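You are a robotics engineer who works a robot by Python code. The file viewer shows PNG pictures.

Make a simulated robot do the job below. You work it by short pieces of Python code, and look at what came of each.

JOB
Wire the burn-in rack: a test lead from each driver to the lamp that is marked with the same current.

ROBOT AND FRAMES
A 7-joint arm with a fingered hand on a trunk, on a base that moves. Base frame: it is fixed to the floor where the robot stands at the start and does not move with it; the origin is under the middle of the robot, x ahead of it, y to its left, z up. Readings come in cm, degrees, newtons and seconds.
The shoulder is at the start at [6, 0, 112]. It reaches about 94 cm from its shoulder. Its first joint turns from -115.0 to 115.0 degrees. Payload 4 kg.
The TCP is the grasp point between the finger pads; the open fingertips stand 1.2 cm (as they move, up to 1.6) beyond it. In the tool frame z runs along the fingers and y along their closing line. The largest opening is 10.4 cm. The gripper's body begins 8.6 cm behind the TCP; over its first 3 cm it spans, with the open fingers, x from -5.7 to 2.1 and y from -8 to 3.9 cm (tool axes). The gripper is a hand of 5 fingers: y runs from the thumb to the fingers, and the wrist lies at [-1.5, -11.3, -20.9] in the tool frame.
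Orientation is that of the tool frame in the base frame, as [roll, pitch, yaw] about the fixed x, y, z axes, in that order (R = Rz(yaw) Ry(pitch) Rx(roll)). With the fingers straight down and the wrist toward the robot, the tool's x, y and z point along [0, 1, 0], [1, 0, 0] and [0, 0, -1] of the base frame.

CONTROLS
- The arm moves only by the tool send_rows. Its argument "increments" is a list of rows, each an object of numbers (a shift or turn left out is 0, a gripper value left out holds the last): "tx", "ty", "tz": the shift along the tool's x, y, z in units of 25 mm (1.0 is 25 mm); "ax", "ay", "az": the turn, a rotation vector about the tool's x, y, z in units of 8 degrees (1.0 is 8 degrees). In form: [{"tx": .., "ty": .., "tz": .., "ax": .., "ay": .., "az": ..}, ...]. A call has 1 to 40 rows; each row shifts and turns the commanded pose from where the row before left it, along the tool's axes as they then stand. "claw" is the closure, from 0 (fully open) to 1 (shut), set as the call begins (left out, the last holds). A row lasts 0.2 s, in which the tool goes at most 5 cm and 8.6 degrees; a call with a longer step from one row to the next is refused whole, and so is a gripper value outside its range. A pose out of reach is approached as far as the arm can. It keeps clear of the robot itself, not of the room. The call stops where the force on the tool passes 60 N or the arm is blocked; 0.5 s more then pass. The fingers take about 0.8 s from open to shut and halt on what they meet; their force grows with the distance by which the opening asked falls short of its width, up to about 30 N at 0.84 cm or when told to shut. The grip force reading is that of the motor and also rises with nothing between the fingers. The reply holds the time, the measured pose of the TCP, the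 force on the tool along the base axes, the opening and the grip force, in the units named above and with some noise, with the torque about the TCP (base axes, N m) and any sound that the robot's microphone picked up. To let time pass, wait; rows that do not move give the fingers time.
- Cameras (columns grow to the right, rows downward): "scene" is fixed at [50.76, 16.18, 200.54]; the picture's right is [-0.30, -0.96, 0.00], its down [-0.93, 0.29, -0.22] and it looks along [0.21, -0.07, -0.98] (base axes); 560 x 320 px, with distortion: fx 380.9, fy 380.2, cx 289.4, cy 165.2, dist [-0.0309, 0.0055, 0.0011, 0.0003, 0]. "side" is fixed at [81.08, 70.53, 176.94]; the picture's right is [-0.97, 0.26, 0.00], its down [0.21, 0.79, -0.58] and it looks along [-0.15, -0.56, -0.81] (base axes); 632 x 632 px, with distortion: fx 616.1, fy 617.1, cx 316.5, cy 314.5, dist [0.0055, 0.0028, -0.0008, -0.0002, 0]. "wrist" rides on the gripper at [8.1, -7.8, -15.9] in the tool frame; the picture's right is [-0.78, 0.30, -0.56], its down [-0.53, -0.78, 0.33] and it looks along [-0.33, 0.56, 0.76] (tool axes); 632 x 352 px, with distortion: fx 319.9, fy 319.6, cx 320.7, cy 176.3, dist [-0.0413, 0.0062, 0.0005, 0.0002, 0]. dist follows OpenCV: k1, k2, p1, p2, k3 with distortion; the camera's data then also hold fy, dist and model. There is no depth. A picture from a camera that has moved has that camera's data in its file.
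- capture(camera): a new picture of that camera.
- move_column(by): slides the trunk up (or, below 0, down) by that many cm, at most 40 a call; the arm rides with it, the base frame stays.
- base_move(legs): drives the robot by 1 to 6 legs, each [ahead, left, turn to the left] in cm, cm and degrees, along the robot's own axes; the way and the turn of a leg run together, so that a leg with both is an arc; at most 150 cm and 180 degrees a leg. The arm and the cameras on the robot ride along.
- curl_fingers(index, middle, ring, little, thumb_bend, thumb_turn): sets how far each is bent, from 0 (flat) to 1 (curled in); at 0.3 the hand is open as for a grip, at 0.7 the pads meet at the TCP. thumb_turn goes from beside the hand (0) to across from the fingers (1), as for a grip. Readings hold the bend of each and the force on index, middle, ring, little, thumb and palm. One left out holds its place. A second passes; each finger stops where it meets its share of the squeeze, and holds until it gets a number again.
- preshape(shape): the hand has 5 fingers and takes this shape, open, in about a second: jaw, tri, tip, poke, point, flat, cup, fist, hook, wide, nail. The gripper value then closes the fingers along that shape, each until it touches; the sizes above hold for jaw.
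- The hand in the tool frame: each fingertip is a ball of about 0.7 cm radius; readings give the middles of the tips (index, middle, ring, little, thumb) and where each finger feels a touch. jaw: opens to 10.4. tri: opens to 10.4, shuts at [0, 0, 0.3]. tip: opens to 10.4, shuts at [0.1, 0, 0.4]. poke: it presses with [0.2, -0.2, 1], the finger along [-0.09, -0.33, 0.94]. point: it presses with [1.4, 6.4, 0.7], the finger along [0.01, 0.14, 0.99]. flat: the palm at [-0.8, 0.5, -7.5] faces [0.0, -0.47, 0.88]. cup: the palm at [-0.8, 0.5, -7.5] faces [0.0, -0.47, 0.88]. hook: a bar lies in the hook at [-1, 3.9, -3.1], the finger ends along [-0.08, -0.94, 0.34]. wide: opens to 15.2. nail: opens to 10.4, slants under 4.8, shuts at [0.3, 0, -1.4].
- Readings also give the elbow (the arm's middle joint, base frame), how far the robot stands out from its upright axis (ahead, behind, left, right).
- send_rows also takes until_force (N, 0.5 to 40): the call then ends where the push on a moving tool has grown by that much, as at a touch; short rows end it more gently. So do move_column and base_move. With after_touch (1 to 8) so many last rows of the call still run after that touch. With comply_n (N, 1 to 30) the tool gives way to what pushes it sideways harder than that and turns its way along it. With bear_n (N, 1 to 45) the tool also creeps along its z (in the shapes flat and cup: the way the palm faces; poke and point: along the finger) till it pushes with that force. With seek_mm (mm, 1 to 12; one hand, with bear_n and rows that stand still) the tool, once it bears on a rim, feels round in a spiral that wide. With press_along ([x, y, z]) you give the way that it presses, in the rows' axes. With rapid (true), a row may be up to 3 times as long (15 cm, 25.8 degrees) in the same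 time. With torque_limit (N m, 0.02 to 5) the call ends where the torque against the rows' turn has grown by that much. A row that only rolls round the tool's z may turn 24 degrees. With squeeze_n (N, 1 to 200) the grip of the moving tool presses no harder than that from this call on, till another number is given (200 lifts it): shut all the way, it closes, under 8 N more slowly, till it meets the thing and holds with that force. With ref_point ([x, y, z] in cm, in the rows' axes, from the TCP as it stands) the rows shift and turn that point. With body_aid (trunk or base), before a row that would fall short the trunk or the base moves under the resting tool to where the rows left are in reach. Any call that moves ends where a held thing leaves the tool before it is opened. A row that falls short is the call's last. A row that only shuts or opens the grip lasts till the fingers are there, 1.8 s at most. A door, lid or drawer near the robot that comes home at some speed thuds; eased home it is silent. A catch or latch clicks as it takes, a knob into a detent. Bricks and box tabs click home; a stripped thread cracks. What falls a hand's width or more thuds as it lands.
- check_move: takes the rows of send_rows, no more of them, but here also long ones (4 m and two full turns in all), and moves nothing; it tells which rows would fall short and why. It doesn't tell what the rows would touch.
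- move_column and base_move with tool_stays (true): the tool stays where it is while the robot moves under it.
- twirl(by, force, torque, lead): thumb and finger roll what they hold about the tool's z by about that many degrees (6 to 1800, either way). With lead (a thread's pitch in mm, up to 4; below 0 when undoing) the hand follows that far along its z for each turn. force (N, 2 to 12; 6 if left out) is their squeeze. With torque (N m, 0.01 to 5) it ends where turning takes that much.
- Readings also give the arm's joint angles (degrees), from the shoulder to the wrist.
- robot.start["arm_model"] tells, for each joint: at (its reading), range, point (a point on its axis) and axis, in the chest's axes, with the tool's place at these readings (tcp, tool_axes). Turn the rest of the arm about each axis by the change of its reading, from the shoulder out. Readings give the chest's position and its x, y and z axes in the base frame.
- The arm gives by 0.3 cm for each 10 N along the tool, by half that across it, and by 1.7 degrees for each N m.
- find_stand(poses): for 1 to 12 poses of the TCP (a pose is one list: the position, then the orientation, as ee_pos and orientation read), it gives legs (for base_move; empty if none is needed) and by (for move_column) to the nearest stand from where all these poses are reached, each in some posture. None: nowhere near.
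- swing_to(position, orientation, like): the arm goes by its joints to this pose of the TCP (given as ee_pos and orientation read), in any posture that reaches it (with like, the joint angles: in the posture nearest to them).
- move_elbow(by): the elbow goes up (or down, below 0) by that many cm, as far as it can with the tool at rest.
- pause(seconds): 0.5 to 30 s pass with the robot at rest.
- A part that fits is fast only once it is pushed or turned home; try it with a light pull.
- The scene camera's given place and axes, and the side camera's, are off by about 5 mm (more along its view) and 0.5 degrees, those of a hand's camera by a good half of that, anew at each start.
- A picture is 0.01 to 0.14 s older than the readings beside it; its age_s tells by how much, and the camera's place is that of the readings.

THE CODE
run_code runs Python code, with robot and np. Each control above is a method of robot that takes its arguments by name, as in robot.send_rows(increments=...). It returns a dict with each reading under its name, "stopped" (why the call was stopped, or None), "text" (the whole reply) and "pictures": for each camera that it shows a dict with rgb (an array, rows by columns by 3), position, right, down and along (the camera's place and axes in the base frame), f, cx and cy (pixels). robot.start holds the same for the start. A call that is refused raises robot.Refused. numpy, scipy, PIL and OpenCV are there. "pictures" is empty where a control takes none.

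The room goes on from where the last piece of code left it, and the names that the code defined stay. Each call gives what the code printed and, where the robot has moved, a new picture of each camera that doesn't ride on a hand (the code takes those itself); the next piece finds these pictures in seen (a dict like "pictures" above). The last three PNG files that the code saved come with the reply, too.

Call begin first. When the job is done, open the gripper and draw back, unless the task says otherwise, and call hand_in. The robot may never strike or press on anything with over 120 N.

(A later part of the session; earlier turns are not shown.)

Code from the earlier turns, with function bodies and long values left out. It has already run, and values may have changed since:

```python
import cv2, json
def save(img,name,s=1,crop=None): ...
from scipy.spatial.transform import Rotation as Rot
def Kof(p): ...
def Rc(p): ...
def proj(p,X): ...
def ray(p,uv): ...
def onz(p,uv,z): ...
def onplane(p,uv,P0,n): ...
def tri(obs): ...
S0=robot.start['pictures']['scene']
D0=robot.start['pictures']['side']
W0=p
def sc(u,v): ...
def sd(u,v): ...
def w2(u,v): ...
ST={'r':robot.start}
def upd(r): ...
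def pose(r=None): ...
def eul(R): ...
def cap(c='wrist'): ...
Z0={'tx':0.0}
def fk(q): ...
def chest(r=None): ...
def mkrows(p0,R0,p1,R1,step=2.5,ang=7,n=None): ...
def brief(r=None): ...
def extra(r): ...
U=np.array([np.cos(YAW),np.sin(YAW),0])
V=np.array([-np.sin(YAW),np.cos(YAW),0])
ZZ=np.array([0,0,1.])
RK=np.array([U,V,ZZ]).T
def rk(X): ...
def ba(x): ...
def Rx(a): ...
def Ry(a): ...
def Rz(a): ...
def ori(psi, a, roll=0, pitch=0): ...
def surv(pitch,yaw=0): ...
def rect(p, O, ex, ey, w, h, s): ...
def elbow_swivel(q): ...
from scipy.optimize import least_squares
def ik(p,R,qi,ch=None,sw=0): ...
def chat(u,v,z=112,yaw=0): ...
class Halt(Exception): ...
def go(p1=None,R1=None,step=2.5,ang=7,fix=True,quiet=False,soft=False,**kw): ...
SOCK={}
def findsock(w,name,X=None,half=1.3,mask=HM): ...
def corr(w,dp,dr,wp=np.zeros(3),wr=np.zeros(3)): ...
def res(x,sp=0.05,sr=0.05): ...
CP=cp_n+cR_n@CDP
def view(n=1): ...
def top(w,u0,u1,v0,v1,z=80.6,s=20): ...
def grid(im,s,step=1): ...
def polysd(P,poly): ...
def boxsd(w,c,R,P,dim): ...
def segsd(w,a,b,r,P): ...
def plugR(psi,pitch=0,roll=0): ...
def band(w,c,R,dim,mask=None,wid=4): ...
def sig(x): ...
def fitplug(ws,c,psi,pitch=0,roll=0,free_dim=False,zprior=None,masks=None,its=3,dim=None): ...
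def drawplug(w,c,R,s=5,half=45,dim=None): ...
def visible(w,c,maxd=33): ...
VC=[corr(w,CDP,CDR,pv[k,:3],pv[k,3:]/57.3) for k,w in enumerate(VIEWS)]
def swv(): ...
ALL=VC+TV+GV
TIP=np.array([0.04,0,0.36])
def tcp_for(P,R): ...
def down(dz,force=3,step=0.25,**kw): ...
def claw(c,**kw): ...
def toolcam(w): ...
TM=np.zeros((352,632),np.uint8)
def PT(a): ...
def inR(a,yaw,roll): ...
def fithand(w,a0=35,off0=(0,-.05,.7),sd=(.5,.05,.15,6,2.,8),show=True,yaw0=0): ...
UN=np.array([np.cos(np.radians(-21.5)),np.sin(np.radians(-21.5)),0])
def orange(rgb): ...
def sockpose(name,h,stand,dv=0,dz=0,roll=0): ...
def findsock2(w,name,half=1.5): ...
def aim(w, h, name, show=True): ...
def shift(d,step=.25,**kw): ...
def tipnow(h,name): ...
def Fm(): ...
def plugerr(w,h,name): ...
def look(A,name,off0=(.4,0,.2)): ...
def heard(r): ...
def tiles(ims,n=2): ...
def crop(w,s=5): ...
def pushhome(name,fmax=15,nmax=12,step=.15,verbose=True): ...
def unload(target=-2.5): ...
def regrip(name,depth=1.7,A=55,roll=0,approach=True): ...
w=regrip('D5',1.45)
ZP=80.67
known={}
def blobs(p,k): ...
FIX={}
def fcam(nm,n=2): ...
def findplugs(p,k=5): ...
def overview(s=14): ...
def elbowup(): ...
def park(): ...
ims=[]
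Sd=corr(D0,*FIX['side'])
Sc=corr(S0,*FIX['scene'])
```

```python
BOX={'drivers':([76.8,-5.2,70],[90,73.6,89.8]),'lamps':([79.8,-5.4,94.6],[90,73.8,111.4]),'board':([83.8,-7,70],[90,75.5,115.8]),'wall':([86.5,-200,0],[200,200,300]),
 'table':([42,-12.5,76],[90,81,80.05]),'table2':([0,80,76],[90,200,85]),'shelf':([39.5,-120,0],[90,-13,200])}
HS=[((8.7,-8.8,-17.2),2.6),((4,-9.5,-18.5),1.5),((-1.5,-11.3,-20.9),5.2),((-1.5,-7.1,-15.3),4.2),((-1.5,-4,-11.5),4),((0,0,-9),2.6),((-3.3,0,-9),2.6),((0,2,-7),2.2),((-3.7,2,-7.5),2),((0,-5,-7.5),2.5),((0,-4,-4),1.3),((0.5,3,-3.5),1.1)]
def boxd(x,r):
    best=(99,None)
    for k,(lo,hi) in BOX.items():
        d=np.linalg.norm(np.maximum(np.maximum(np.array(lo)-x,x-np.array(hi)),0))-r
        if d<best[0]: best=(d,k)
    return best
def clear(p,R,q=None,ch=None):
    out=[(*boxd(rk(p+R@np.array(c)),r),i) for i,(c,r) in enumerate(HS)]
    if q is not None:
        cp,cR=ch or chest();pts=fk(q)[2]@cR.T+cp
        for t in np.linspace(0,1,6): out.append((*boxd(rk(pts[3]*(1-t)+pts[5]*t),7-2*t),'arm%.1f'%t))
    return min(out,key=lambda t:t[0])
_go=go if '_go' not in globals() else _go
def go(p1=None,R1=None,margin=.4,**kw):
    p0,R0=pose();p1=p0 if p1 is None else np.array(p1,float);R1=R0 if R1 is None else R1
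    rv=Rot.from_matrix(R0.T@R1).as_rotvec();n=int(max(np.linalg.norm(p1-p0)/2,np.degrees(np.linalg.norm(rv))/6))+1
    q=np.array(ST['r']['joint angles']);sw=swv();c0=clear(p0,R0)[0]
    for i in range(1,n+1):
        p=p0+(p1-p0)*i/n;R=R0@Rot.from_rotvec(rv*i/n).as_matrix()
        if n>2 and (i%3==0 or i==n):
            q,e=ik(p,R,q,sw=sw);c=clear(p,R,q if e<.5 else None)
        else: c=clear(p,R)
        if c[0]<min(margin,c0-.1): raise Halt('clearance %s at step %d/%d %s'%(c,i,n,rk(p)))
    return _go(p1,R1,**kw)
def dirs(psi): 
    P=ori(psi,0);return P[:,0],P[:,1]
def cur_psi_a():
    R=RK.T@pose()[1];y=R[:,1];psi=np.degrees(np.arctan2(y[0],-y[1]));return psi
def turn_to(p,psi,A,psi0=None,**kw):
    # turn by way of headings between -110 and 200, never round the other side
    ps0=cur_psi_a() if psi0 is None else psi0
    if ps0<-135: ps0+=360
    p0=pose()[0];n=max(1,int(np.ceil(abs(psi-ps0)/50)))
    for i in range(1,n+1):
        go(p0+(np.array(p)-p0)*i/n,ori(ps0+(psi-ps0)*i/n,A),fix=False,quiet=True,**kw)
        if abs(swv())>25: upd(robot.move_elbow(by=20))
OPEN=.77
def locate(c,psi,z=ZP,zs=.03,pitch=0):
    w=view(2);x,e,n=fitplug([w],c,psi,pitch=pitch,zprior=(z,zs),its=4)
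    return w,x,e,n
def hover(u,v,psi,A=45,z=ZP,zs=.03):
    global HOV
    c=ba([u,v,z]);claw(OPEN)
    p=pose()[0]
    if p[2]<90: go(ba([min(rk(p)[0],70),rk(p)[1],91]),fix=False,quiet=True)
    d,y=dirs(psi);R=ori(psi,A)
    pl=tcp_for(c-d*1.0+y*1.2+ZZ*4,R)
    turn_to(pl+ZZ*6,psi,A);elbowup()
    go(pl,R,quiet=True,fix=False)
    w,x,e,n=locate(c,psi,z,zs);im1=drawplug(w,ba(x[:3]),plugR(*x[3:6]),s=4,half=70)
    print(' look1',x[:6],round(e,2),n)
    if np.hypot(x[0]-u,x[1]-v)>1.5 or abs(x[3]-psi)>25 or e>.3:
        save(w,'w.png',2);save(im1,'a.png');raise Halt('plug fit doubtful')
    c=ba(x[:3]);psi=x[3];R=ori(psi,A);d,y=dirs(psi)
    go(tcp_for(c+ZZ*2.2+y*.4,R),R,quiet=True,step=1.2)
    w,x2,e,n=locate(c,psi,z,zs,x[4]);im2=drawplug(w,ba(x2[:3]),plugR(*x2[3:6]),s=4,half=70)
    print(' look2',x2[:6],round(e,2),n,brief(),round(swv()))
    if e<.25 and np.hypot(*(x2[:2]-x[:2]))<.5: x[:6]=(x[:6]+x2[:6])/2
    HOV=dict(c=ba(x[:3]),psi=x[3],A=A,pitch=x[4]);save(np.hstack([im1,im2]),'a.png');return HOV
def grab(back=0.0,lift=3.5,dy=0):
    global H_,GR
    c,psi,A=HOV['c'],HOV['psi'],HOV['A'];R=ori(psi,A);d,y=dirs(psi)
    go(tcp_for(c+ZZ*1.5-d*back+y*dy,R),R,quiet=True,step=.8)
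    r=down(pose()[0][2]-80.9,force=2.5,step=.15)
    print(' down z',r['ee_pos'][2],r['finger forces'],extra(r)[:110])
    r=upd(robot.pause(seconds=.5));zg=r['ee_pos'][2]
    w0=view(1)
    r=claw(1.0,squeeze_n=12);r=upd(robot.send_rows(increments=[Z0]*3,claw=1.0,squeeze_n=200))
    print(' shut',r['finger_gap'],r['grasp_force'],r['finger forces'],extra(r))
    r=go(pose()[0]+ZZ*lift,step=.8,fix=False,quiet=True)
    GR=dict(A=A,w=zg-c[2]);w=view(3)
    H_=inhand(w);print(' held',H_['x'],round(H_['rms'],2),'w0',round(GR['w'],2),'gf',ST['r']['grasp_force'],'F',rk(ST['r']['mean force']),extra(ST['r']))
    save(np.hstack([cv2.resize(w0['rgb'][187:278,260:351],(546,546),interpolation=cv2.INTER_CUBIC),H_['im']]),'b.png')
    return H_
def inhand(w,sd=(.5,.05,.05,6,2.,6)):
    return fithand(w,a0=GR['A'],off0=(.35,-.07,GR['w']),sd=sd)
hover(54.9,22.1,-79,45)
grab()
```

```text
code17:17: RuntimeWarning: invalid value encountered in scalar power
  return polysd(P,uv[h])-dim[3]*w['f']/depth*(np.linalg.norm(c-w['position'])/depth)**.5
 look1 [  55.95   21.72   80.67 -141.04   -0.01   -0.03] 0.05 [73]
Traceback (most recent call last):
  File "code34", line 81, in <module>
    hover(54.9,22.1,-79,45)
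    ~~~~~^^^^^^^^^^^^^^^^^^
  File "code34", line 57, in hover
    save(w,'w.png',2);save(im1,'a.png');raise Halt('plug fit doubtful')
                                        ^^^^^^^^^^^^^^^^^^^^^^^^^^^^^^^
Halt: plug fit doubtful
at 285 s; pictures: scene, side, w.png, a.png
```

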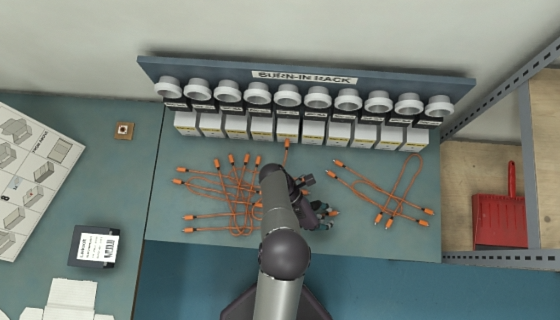

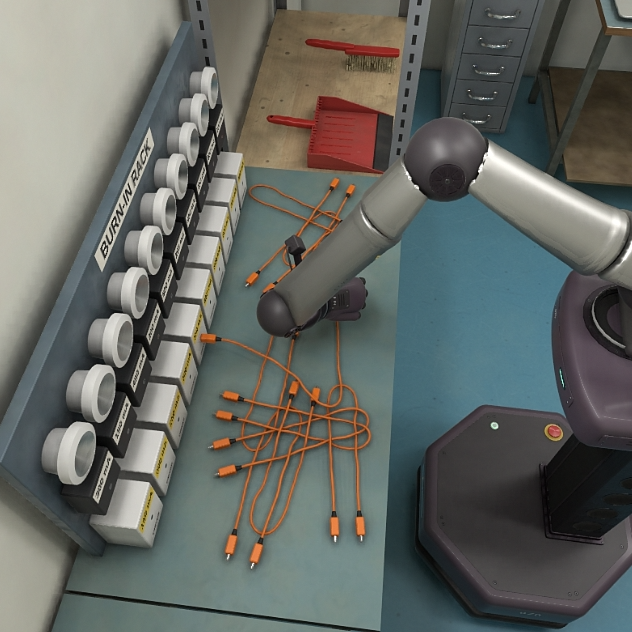

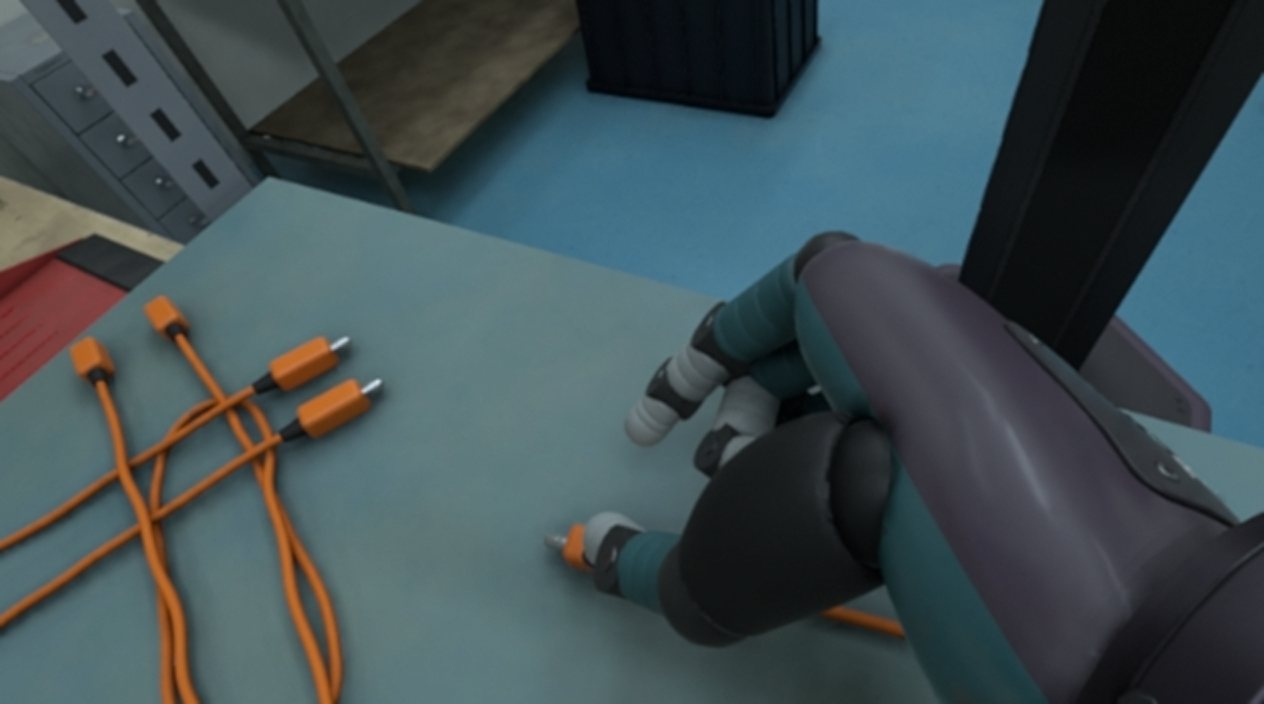

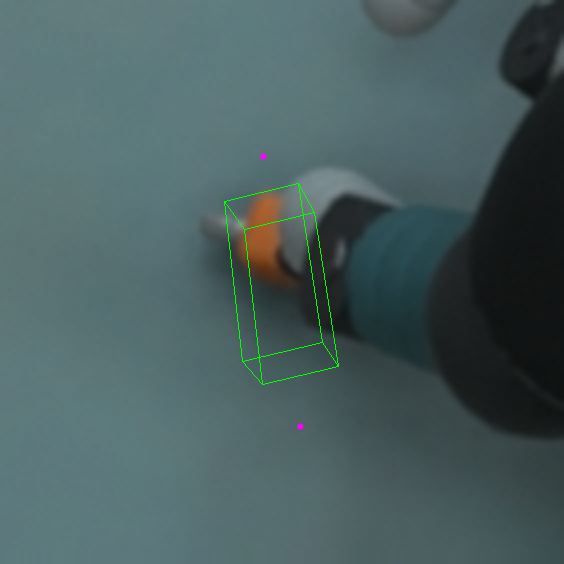

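```python
WC=toolcam(W0)
def lookpose(c,R,px,hgt):
    d=R@ray(WC,px);cam=R@CP;tipz=(R@TIP)[2]
    t=(tipz-hgt-cam[2])/d[2]
    return c-(cam+d*t)
def hover(u,v,psi,A=45,z=ZP,zs=.03):
    global HOV
    c=ba([u,v,z]);claw(OPEN)
    R=ori(psi,A);pl=lookpose(c,R,(262,222),4)
    p=pose()[0]
    if np.linalg.norm(p-pl)>5 or Rot.from_matrix(pose()[1].T@R).magnitude()>.3:
        if p[2]<90: go(ba([min(rk(p)[0],70),rk(p)[1],91]),fix=False,quiet=True)
        turn_to(pl+ZZ*6,psi,A);elbowup()
    go(pl,R,quiet=True,fix=False)
    w,x,e,n=locate(c,psi,z,zs);im1=drawplug(w,ba(x[:3]),plugR(*x[3:6]),s=4,half=70)
    print(' look1',x[:6],round(e,2),n)
    if np.hypot(x[0]-u,x[1]-v)>1.5 or abs(x[3]-psi)>25 or e>.3 or n[0]<200:
        save(w,'w.png',2);save(im1,'a.png');raise Halt('plug fit doubtful')
    c=ba(x[:3]);psi=x[3];R=ori(psi,A);d,y=dirs(psi)
    go(lookpose(c,R,(290,228),2.2),R,quiet=True,step=1.2)
    w,x2,e,n=locate(c,psi,z,zs,x[4]);im2=drawplug(w,ba(x2[:3]),plugR(*x2[3:6]),s=4,half=70)
    print(' look2',x2[:6],round(e,2),n,brief(),round(swv()))
    if e<.25 and np.hypot(*(x2[:2]-x[:2]))<.5: x[:6]=(x[:6]+x2[:6])/2
    HOV=dict(c=ba(x[:3]),psi=x[3],A=A,pitch=x[4]);save(np.hstack([im1,im2]),'a.png');return HOV
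hover(54.9,22.1,-79,45)
grab()
```

```text
look1 [ 55.04  22.09  80.66 -79.27  -2.69  -4.94] 0.13 [471]
 look2 [ 55.03  22.2   80.66 -79.35  -3.67  -3.48] 0.12 [502] t293 p[61.05, 2.72, 83.18] o[-180.0, -45.0, -100.7] F[-0.03, 0.0, 0.21] gap2.39 gf0.0 q[-5, 70, 0, 71, 141, -84, 30] stop:None 0
 down z 81.26 [0.0, 0.0, 0.0, 0.1, 0.1, 0.0] stopped in row 10: the force on the tool changed by as much as was asked; the commanded pose now lies on the r
 shut 0.45 30.1 [28.1, 0.0, 0.1, 0.1, 28.3, 0.0] touch: [[0.16, 0.44, 0.41], -, -, -, [0.0, -0.93, 0.28]]
 held [ 0.46 -0.27  0.63 45.08 -3.84 -5.58] 0.14 w0 0.61 gf 30.5 F [ 0.08  0.27 -0.27] touch: [[0.17, 0.41, 0.39], -, -, -, [-0.01, -0.79, 0.29]]
at 303 s; pictures: scene, side, a.png, b.png
```

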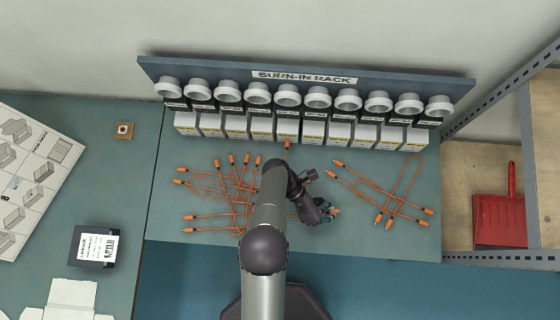

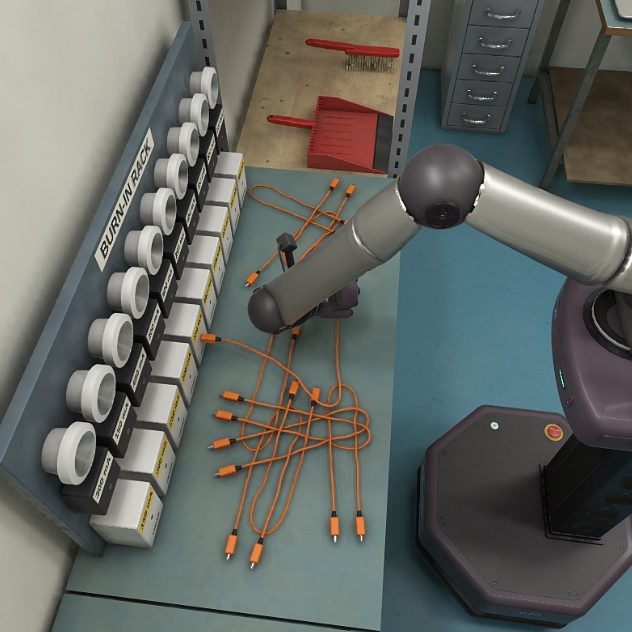

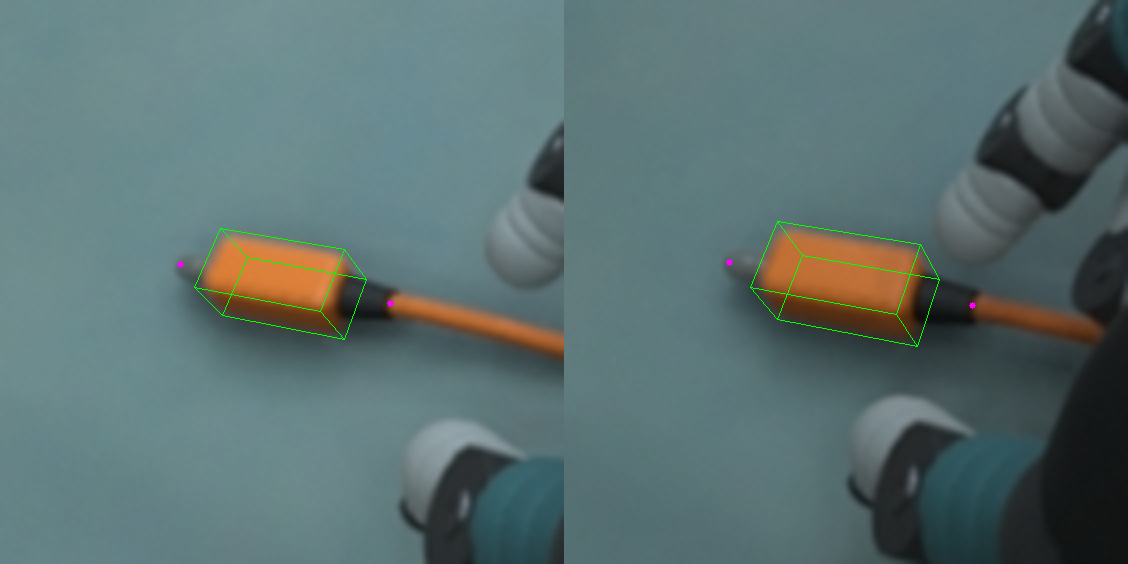

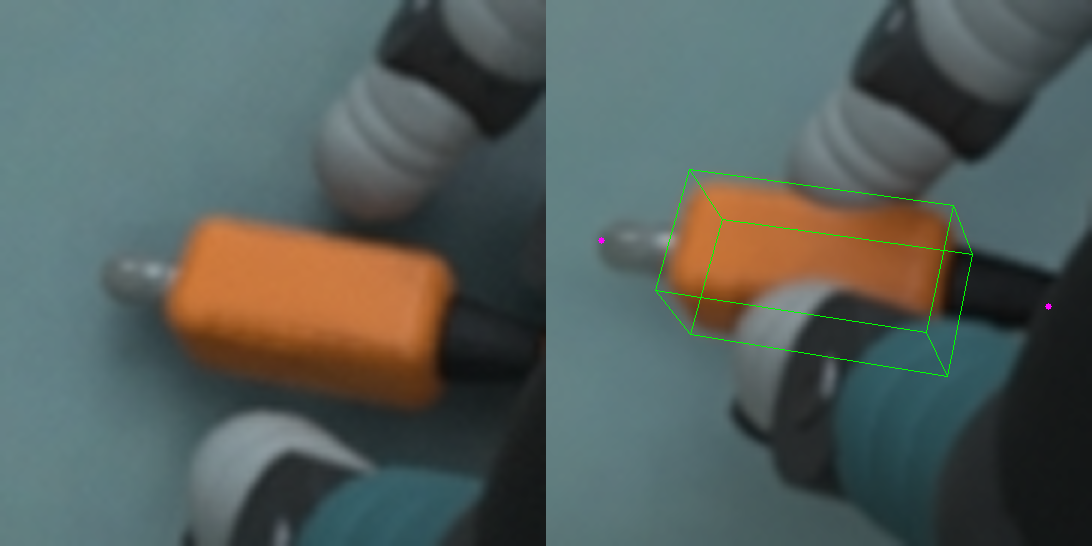

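```python
cv2.circle(TM,(313,216),10,1,-1)
def touchy(n=1):
    t=ST['r'].get('touch')
    try: return (t[0][1]+t[4][1])/2
    except Exception: return None
def inhand(w,sd=(.5,.06,.05,6,2.5,6)):
    ty=touchy();ty=-.1 if ty is None else ty
    GR.setdefault('ty',[]).append(ty)
    return fithand(w,a0=GR['A'],off0=(.35,np.mean(GR['ty'][-3:]),GR['w']),sd=sd)
def held():
    r=ST['r'];return r['finger_gap']>.2 and r['finger forces'][0]>3
def carry(p,psi,A=None,force=5):
    A=GR['A'] if A is None else A
    turn_to(p,psi,A,step=1.0,ang=5,until_force=force)
    if not held(): raise Halt('lost '+brief())
def line_up(name,via=None):
    global H_
    s=rk(SOCK[name]);p=rk(pose()[0])
    zt=max(s[2]+1,88)
    if via is None: via=[[min(p[0],68),p[1],max(p[2],88),cur_psi_a()]]
    for x in via: carry(ba(x[:3]),x[3])
    carry(ba([min(s[0]-8,69),s[1],zt]),0);elbowup()
    w=view(2);H_=inhand(w);print(' a',H_['x'],round(H_['rms'],2),'F',rk(ST['r']['mean force']))
    p,R=sockpose(name,H_,3);go(p,R,step=1,ang=4,quiet=True,until_force=5,fix=False)
    return fine(name)
def fine(name,stand=1.0):
    global H_,E_
    w=view(3);H_=inhand(w);print(' b',H_['x'],round(H_['rms'],2))
    p,R=sockpose(name,H_,stand);go(p,R,step=.6,ang=3,quiet=True)
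    w=view(3);H_=inhand(w);e,mx,duv,im=aim(w,H_,name)
    print(' c',H_['x'],round(H_['rms'],2),'aim',e,round(mx,2),duv,'F',rk(ST['r']['mean force']),brief(),round(swv()))
    save(im,'a.png');save(w,'w.png',1.5);E_=e;return e
print(ST['r'].get('touch'))
line_up('L8')
```

```text
[[0.17, 0.41, 0.39], None, None, None, [-0.01, -0.79, 0.29]]
 a [ 0.5  -0.3   0.62 44.31 -2.62 -2.86] 0.13 F [ 0.31 -0.06  0.05]
 b [ 0.5  -0.28  0.61 42.09 -3.76 -7.2 ] 0.13
 c [ 0.49 -0.28  0.6  40.59 -4.82 -6.79] 0.18 aim [ 1.21 -0.05 -0.02] 0.84 [-3.47  2.76] F [ 0.24  0.13 -0.13] t320 p[75.9, -15.01, 97.32] o[-179.9, -42.4, -25.0] F[0.27, 0.03, -0.13] gap0.44 gf30.2 q[8, 50, -6, 80, 100, -28, -15] stop:None -5
at 320 s; pictures: scene, side, a.png, w.png
```

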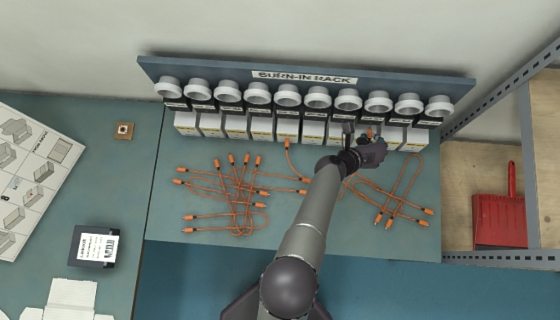

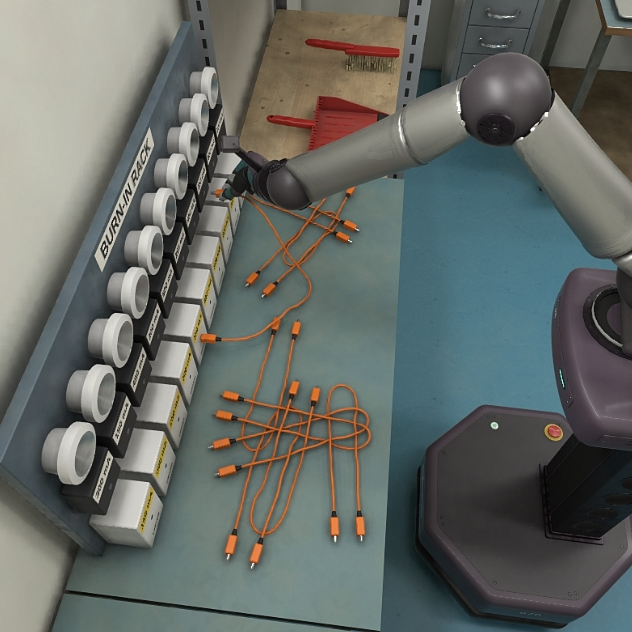

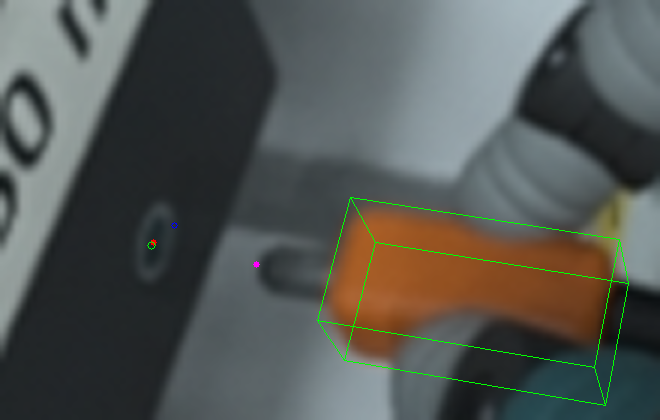

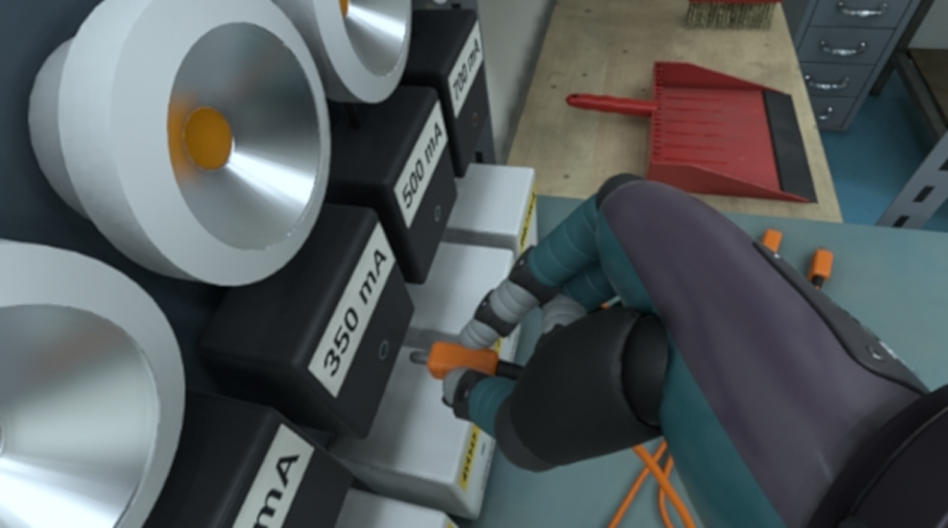

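```python
def orange(rgb):
    f=rgb.astype(np.float32); rb=f[...,0]-f[...,1]
    g=cv2.GaussianBlur(rb,(0,0),.8);k=cv2.getStructuringElement(cv2.MORPH_ELLIPSE,(7,7))
    loc=cv2.dilate(g,k);lo=np.clip(cv2.erode(g,k),-28,0)
    return np.clip((rb-lo)/(np.clip(loc*.9,35,80)-lo),0,1)
def inhand(w,sd=(.5,.06,.05,2.5,2.5,5)):
    ty=touchy();ty=-.1 if ty is None else ty
    GR.setdefault('ty',[]).append(ty)
    return fithand(w,a0=GR['A'],off0=(.35,np.mean(GR['ty'][-3:]),GR['w']),sd=sd)
def enter(name,e=None):
    e=E_ if e is None else e
    t0=tipnow(H_,name)
    if np.hypot(e[1],e[2])>.07: shift(V*e[1]+ZZ*e[2])
    r=shift(UN*(e[0]+.55),step=.15,until_force=4);hs=heard(r)
    F=Fm();t=tipnow(H_,name);depth=t[0]-t0[0]-e[0]
    print(' enter depth %.2f'%depth,t,'F',F,hs,'stopped' if r['stopped'] else '')
    return depth,F
fine('L8');im0=aim(view(1),H_,'L8')[3]
enter('L8')
w=view(2);h=inhand(w);print(h['x']);save(np.hstack([im0,aim(w,h,'L8')[3]]),'a.png')
```

```text
b [ 0.5  -0.29  0.61 42.68 -3.28 -4.07] 0.13
 c [ 0.51 -0.29  0.61 42.63 -3.18 -4.11] 0.13 aim [ 1.19 -0.    0.04] 0.82 [-3.53  2.73] F [-0.18  0.22  0.02] t321 p[75.91, -15.0, 97.35] o[-179.9, -42.4, -25.0] F[-0.09, 0.27, 0.02] gap0.44 gf30.2 q[8, 50, -6, 80, 100, -28, -15] stop:None -5
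 enter depth 0.42 [ 0.64  0.06 -0.08] F [-3.16 -0.79 -0.19] [] 
[ 0.47 -0.27  0.62 45.62 -2.73 -3.68]
at 326 s; pictures: scene, side, w.png, a.png
```

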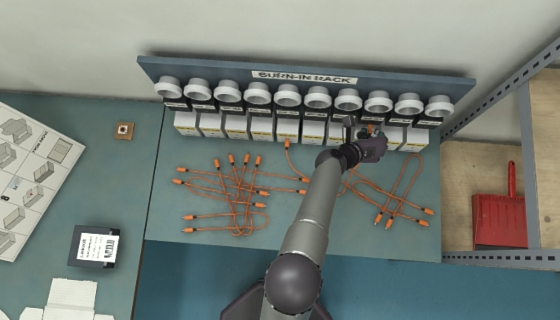

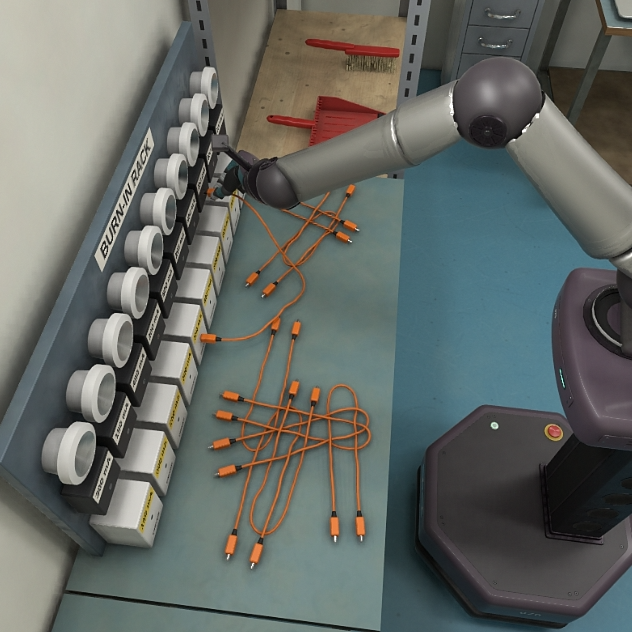

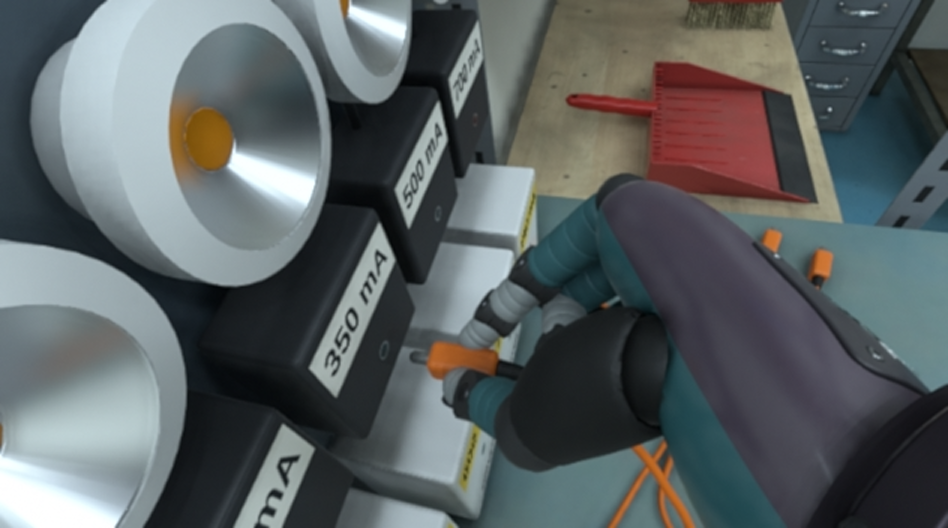

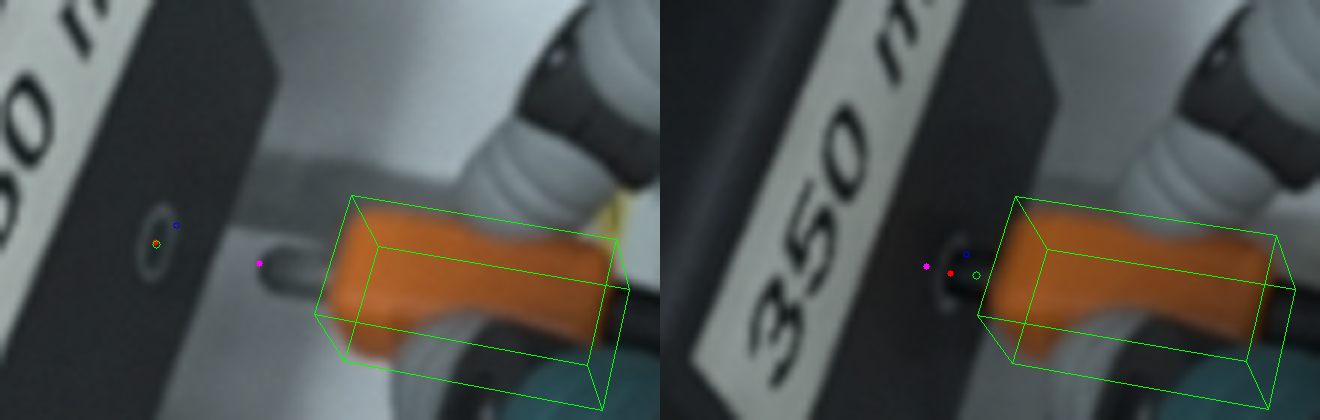

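```python
snap,F=pushhome('L8',fmax=14)
w=view(2);h=inhand(w,sd=(.5,.1,.1,6,5,5));print(snap,h['x'],w['tips'][4]);save(aim(w,h,'L8')[3],'a.png')
```

```text
push [(-5.3, -1.1, -0.2, -2.25), (-6.8, -0.2, 0.1, -2.21), (-9.1, 0.3, 0.1, -2.04), (-11.9, -0.3, 0.0, -1.88), (-12.7, 0.3, 0.1, -1.83), (-14.7, 1.0, -0.0, -1.86)]
False [ 0.26 -0.27  0.65 47.22 -7.92 -4.09] [-0.11 -1.27  0.22]
at 334 s; pictures: scene, side, a.png
```

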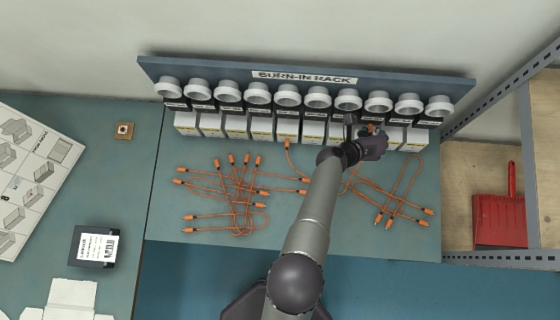

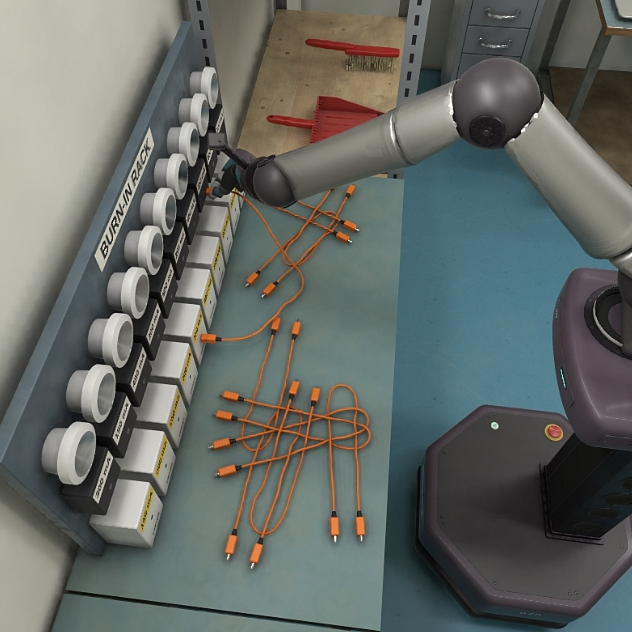

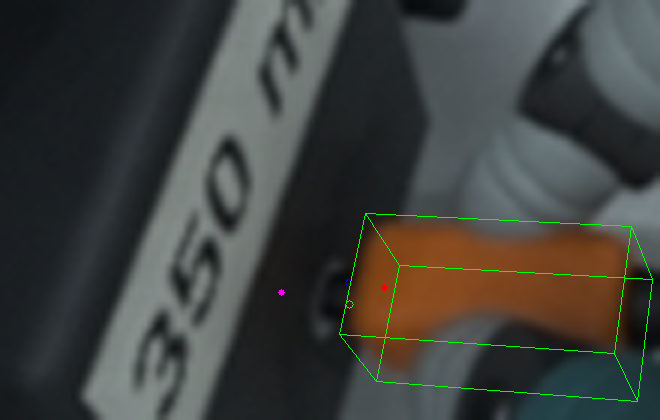

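```python
def seat(name,depth=1.8,A=55,fmax=17,roll=0):
    ims=[]
    w=regrip(name,depth,A,roll,approach=False);ims.append(crop(w))
    snap,F=pushhome(name,fmax=fmax,nmax=16);ims.append(crop(view(2)))
    unload();claw(.74);ims.append(crop(view(2)))
    save(tiles(ims,3),'b.png');print(name,'SNAP' if snap else 'no snap');return snap
def retreat():
    go(pose()[0]+ZZ*2.2-UN*1.2,step=1,fix=False,quiet=True)
    go(pose()[0]+ZZ*1.5-UN*4,step=1.5,fix=False,quiet=True)
print(unload(-1.5));claw(.74)
seat('L8')
```

```text
[-1.82  1.3  -2.9 ]
 regrip gap 0.94 gf 29.8 [ 0.69 -1.   -0.05] touch: [[0.04, 0.59, 0.32], -, -, -, [0.06, -0.69, 0.18]]
 push [(-2.8, -0.7, -0.1, -2.25), (-4.1, -0.7, -0.0, -2.2), (-7.4, -1.0, 0.6, -2.06), (-9.6, -0.8, 0.9, -1.96), (-10.3, -0.6, 0.9, -1.8), (-7.9, -0.3, 0.2, -1.62, 'heard: snap'), (-11.4, 0.8, 0.2, -1.58)]
L8 SNAP
at 361 s; pictures: scene, side, b.png
```

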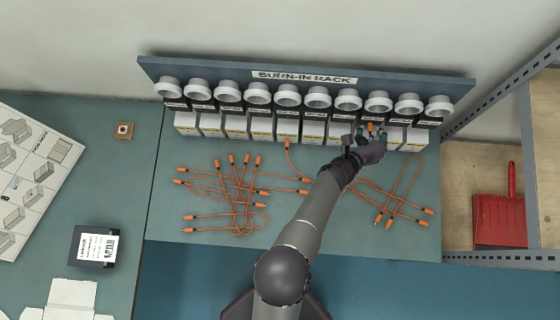

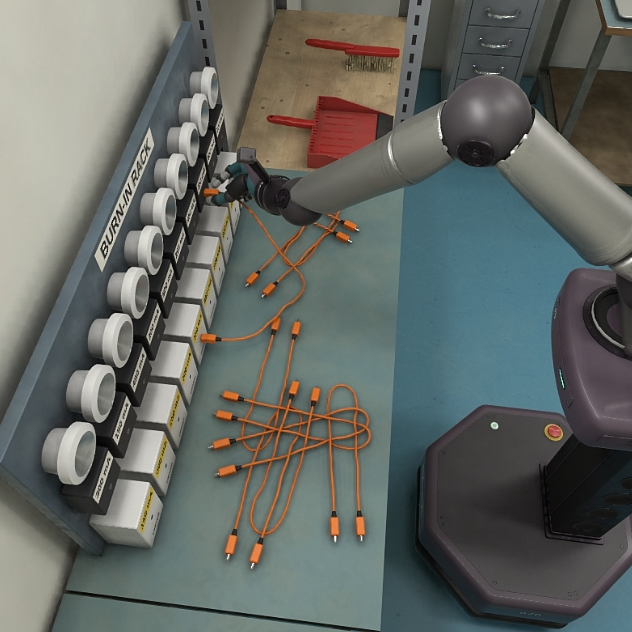

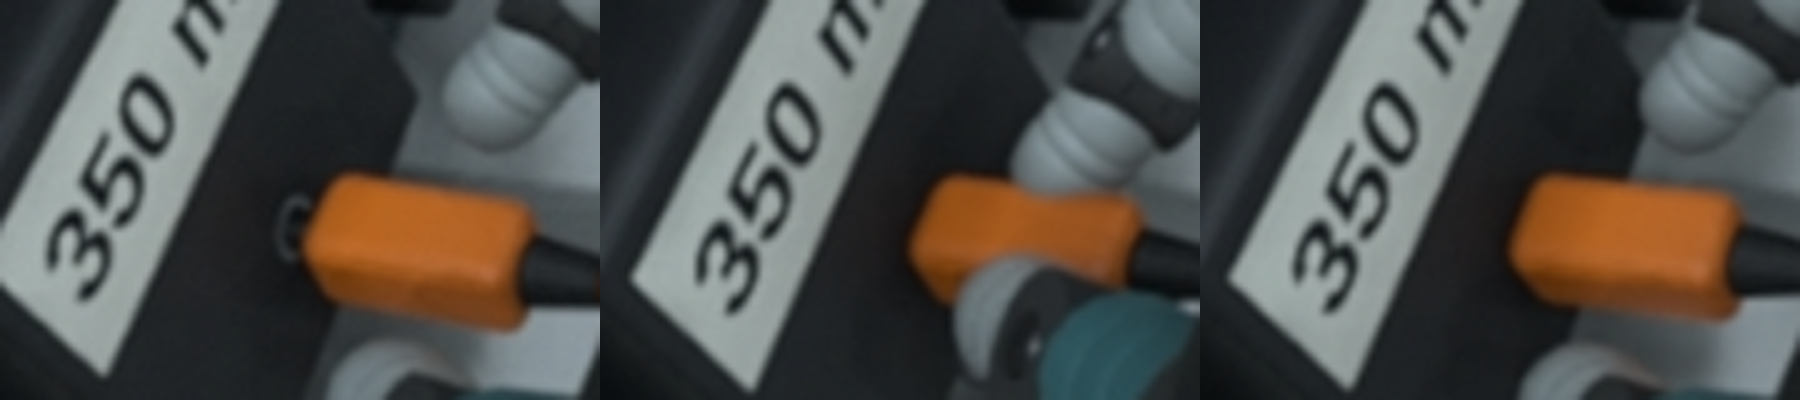

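```python
DONE={'D5','L8'}
retreat();park();PLS=overview()
```

```text
0:(61.2,72.6,81) 1:(65.2,71.8,87) 2:(50.1,67.3,98) 3:(46.1,66.8,100) 4:(68.2,60.6,22) 5:(70.0,56.0,22) 6:(70.7,50.9,-7) 7:(70.2,47.1,-10) 8:(55.7,45.2,-96) 9:(59.5,44.3,-97) 10:(76.8,35.9,-6) 11:(60.9,31.8,-93) 12:(65.0,31.1,-84) 13:(67.4,23.3,64) 14:(71.2,21.0,71) 15:(54.5,7.8,142) 16:(53.1,4.5,143) 17:(53.9,-6.4,-104) 18:(57.6,-8.1,-98)
at 369 s; pictures: scene, side, ov.png
```

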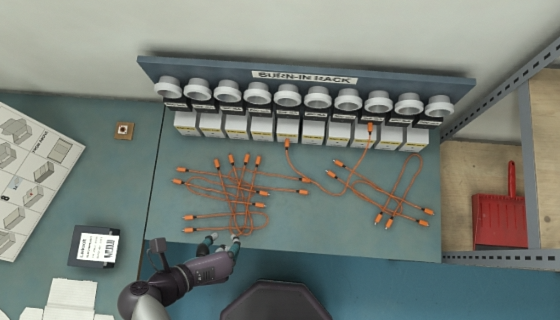

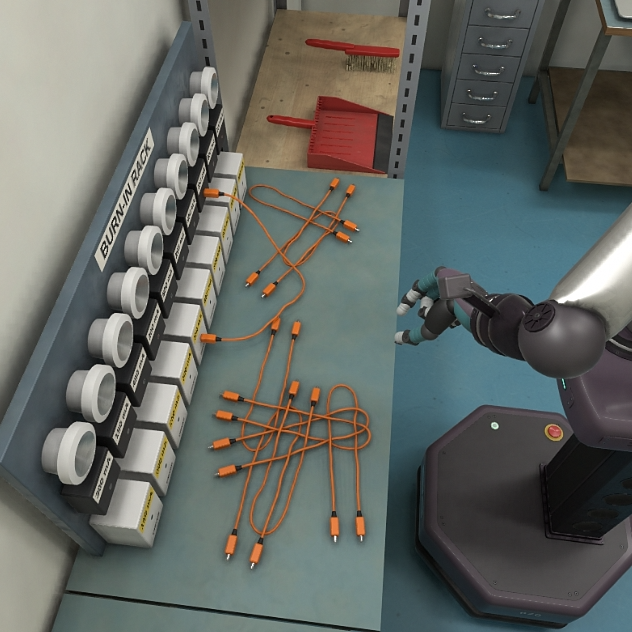

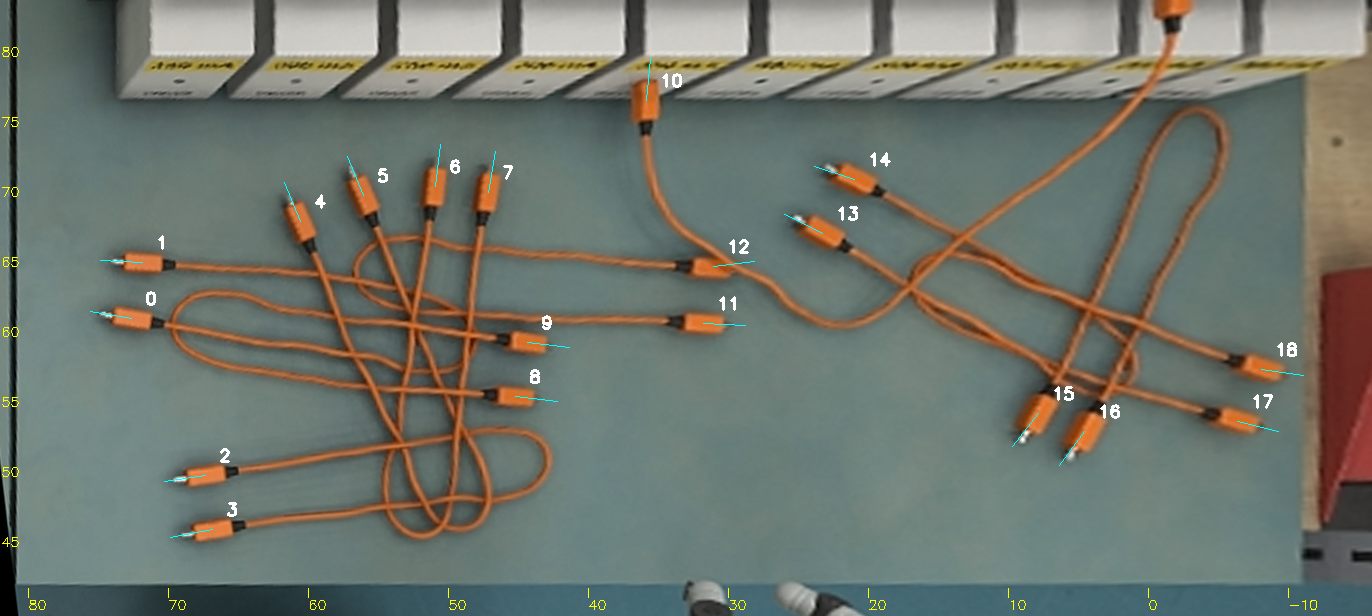

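```python
r=upd(robot.base_move(legs=[[6,-8,0]]));print(r['robot x, y, heading'],rk(r['robot x, y, heading'][:2]+[0]),extra(r))
turn_to(ba([58,36,96]),45,20);elbowup()
go(ba([56,38,91]),surv(5),quiet=True);wa=view(3)
go(ba([54,20,100]),surv(5),quiet=True,fix=False);elbowup()
go(ba([53,0,92]),surv(5),quiet=True);wb=view(3);print(brief(),swv())
for w in (wa,wb):
    print([(n,np.round(rk(f[2]-SOCK[n])[1:],2)) for n in SOCK for f in [findsock(w,n)] if f and f[1]>.85])
save(wa,'a.png',4,(20,20,340,330));save(wb,'b.png',4,(0,20,360,340))
```

```text
[19.64, 24.21, -22.0] [ 9.35 29.74  0.  ] 
t385 p[49.38, -19.46, 91.85] o[175.1, -0.1, 68.4] F[-0.21, 0.02, -0.18] gap2.81 gf0.2 q[58, 35, 8, 110, 77, 28, -120] stop:None 4.8301805950324725
[('D4', array([0.01, 0.2 ])), ('L6', array([0.09, 0.13])), ('L7', array([0.14, 0.16]))]
[('D9', array([-0.05,  0.13])), ('D10', array([-0.03,  0.13])), ('L10', array([-0.04,  0.12]))]
at 385 s; pictures: scene, side, a.png, b.png
```

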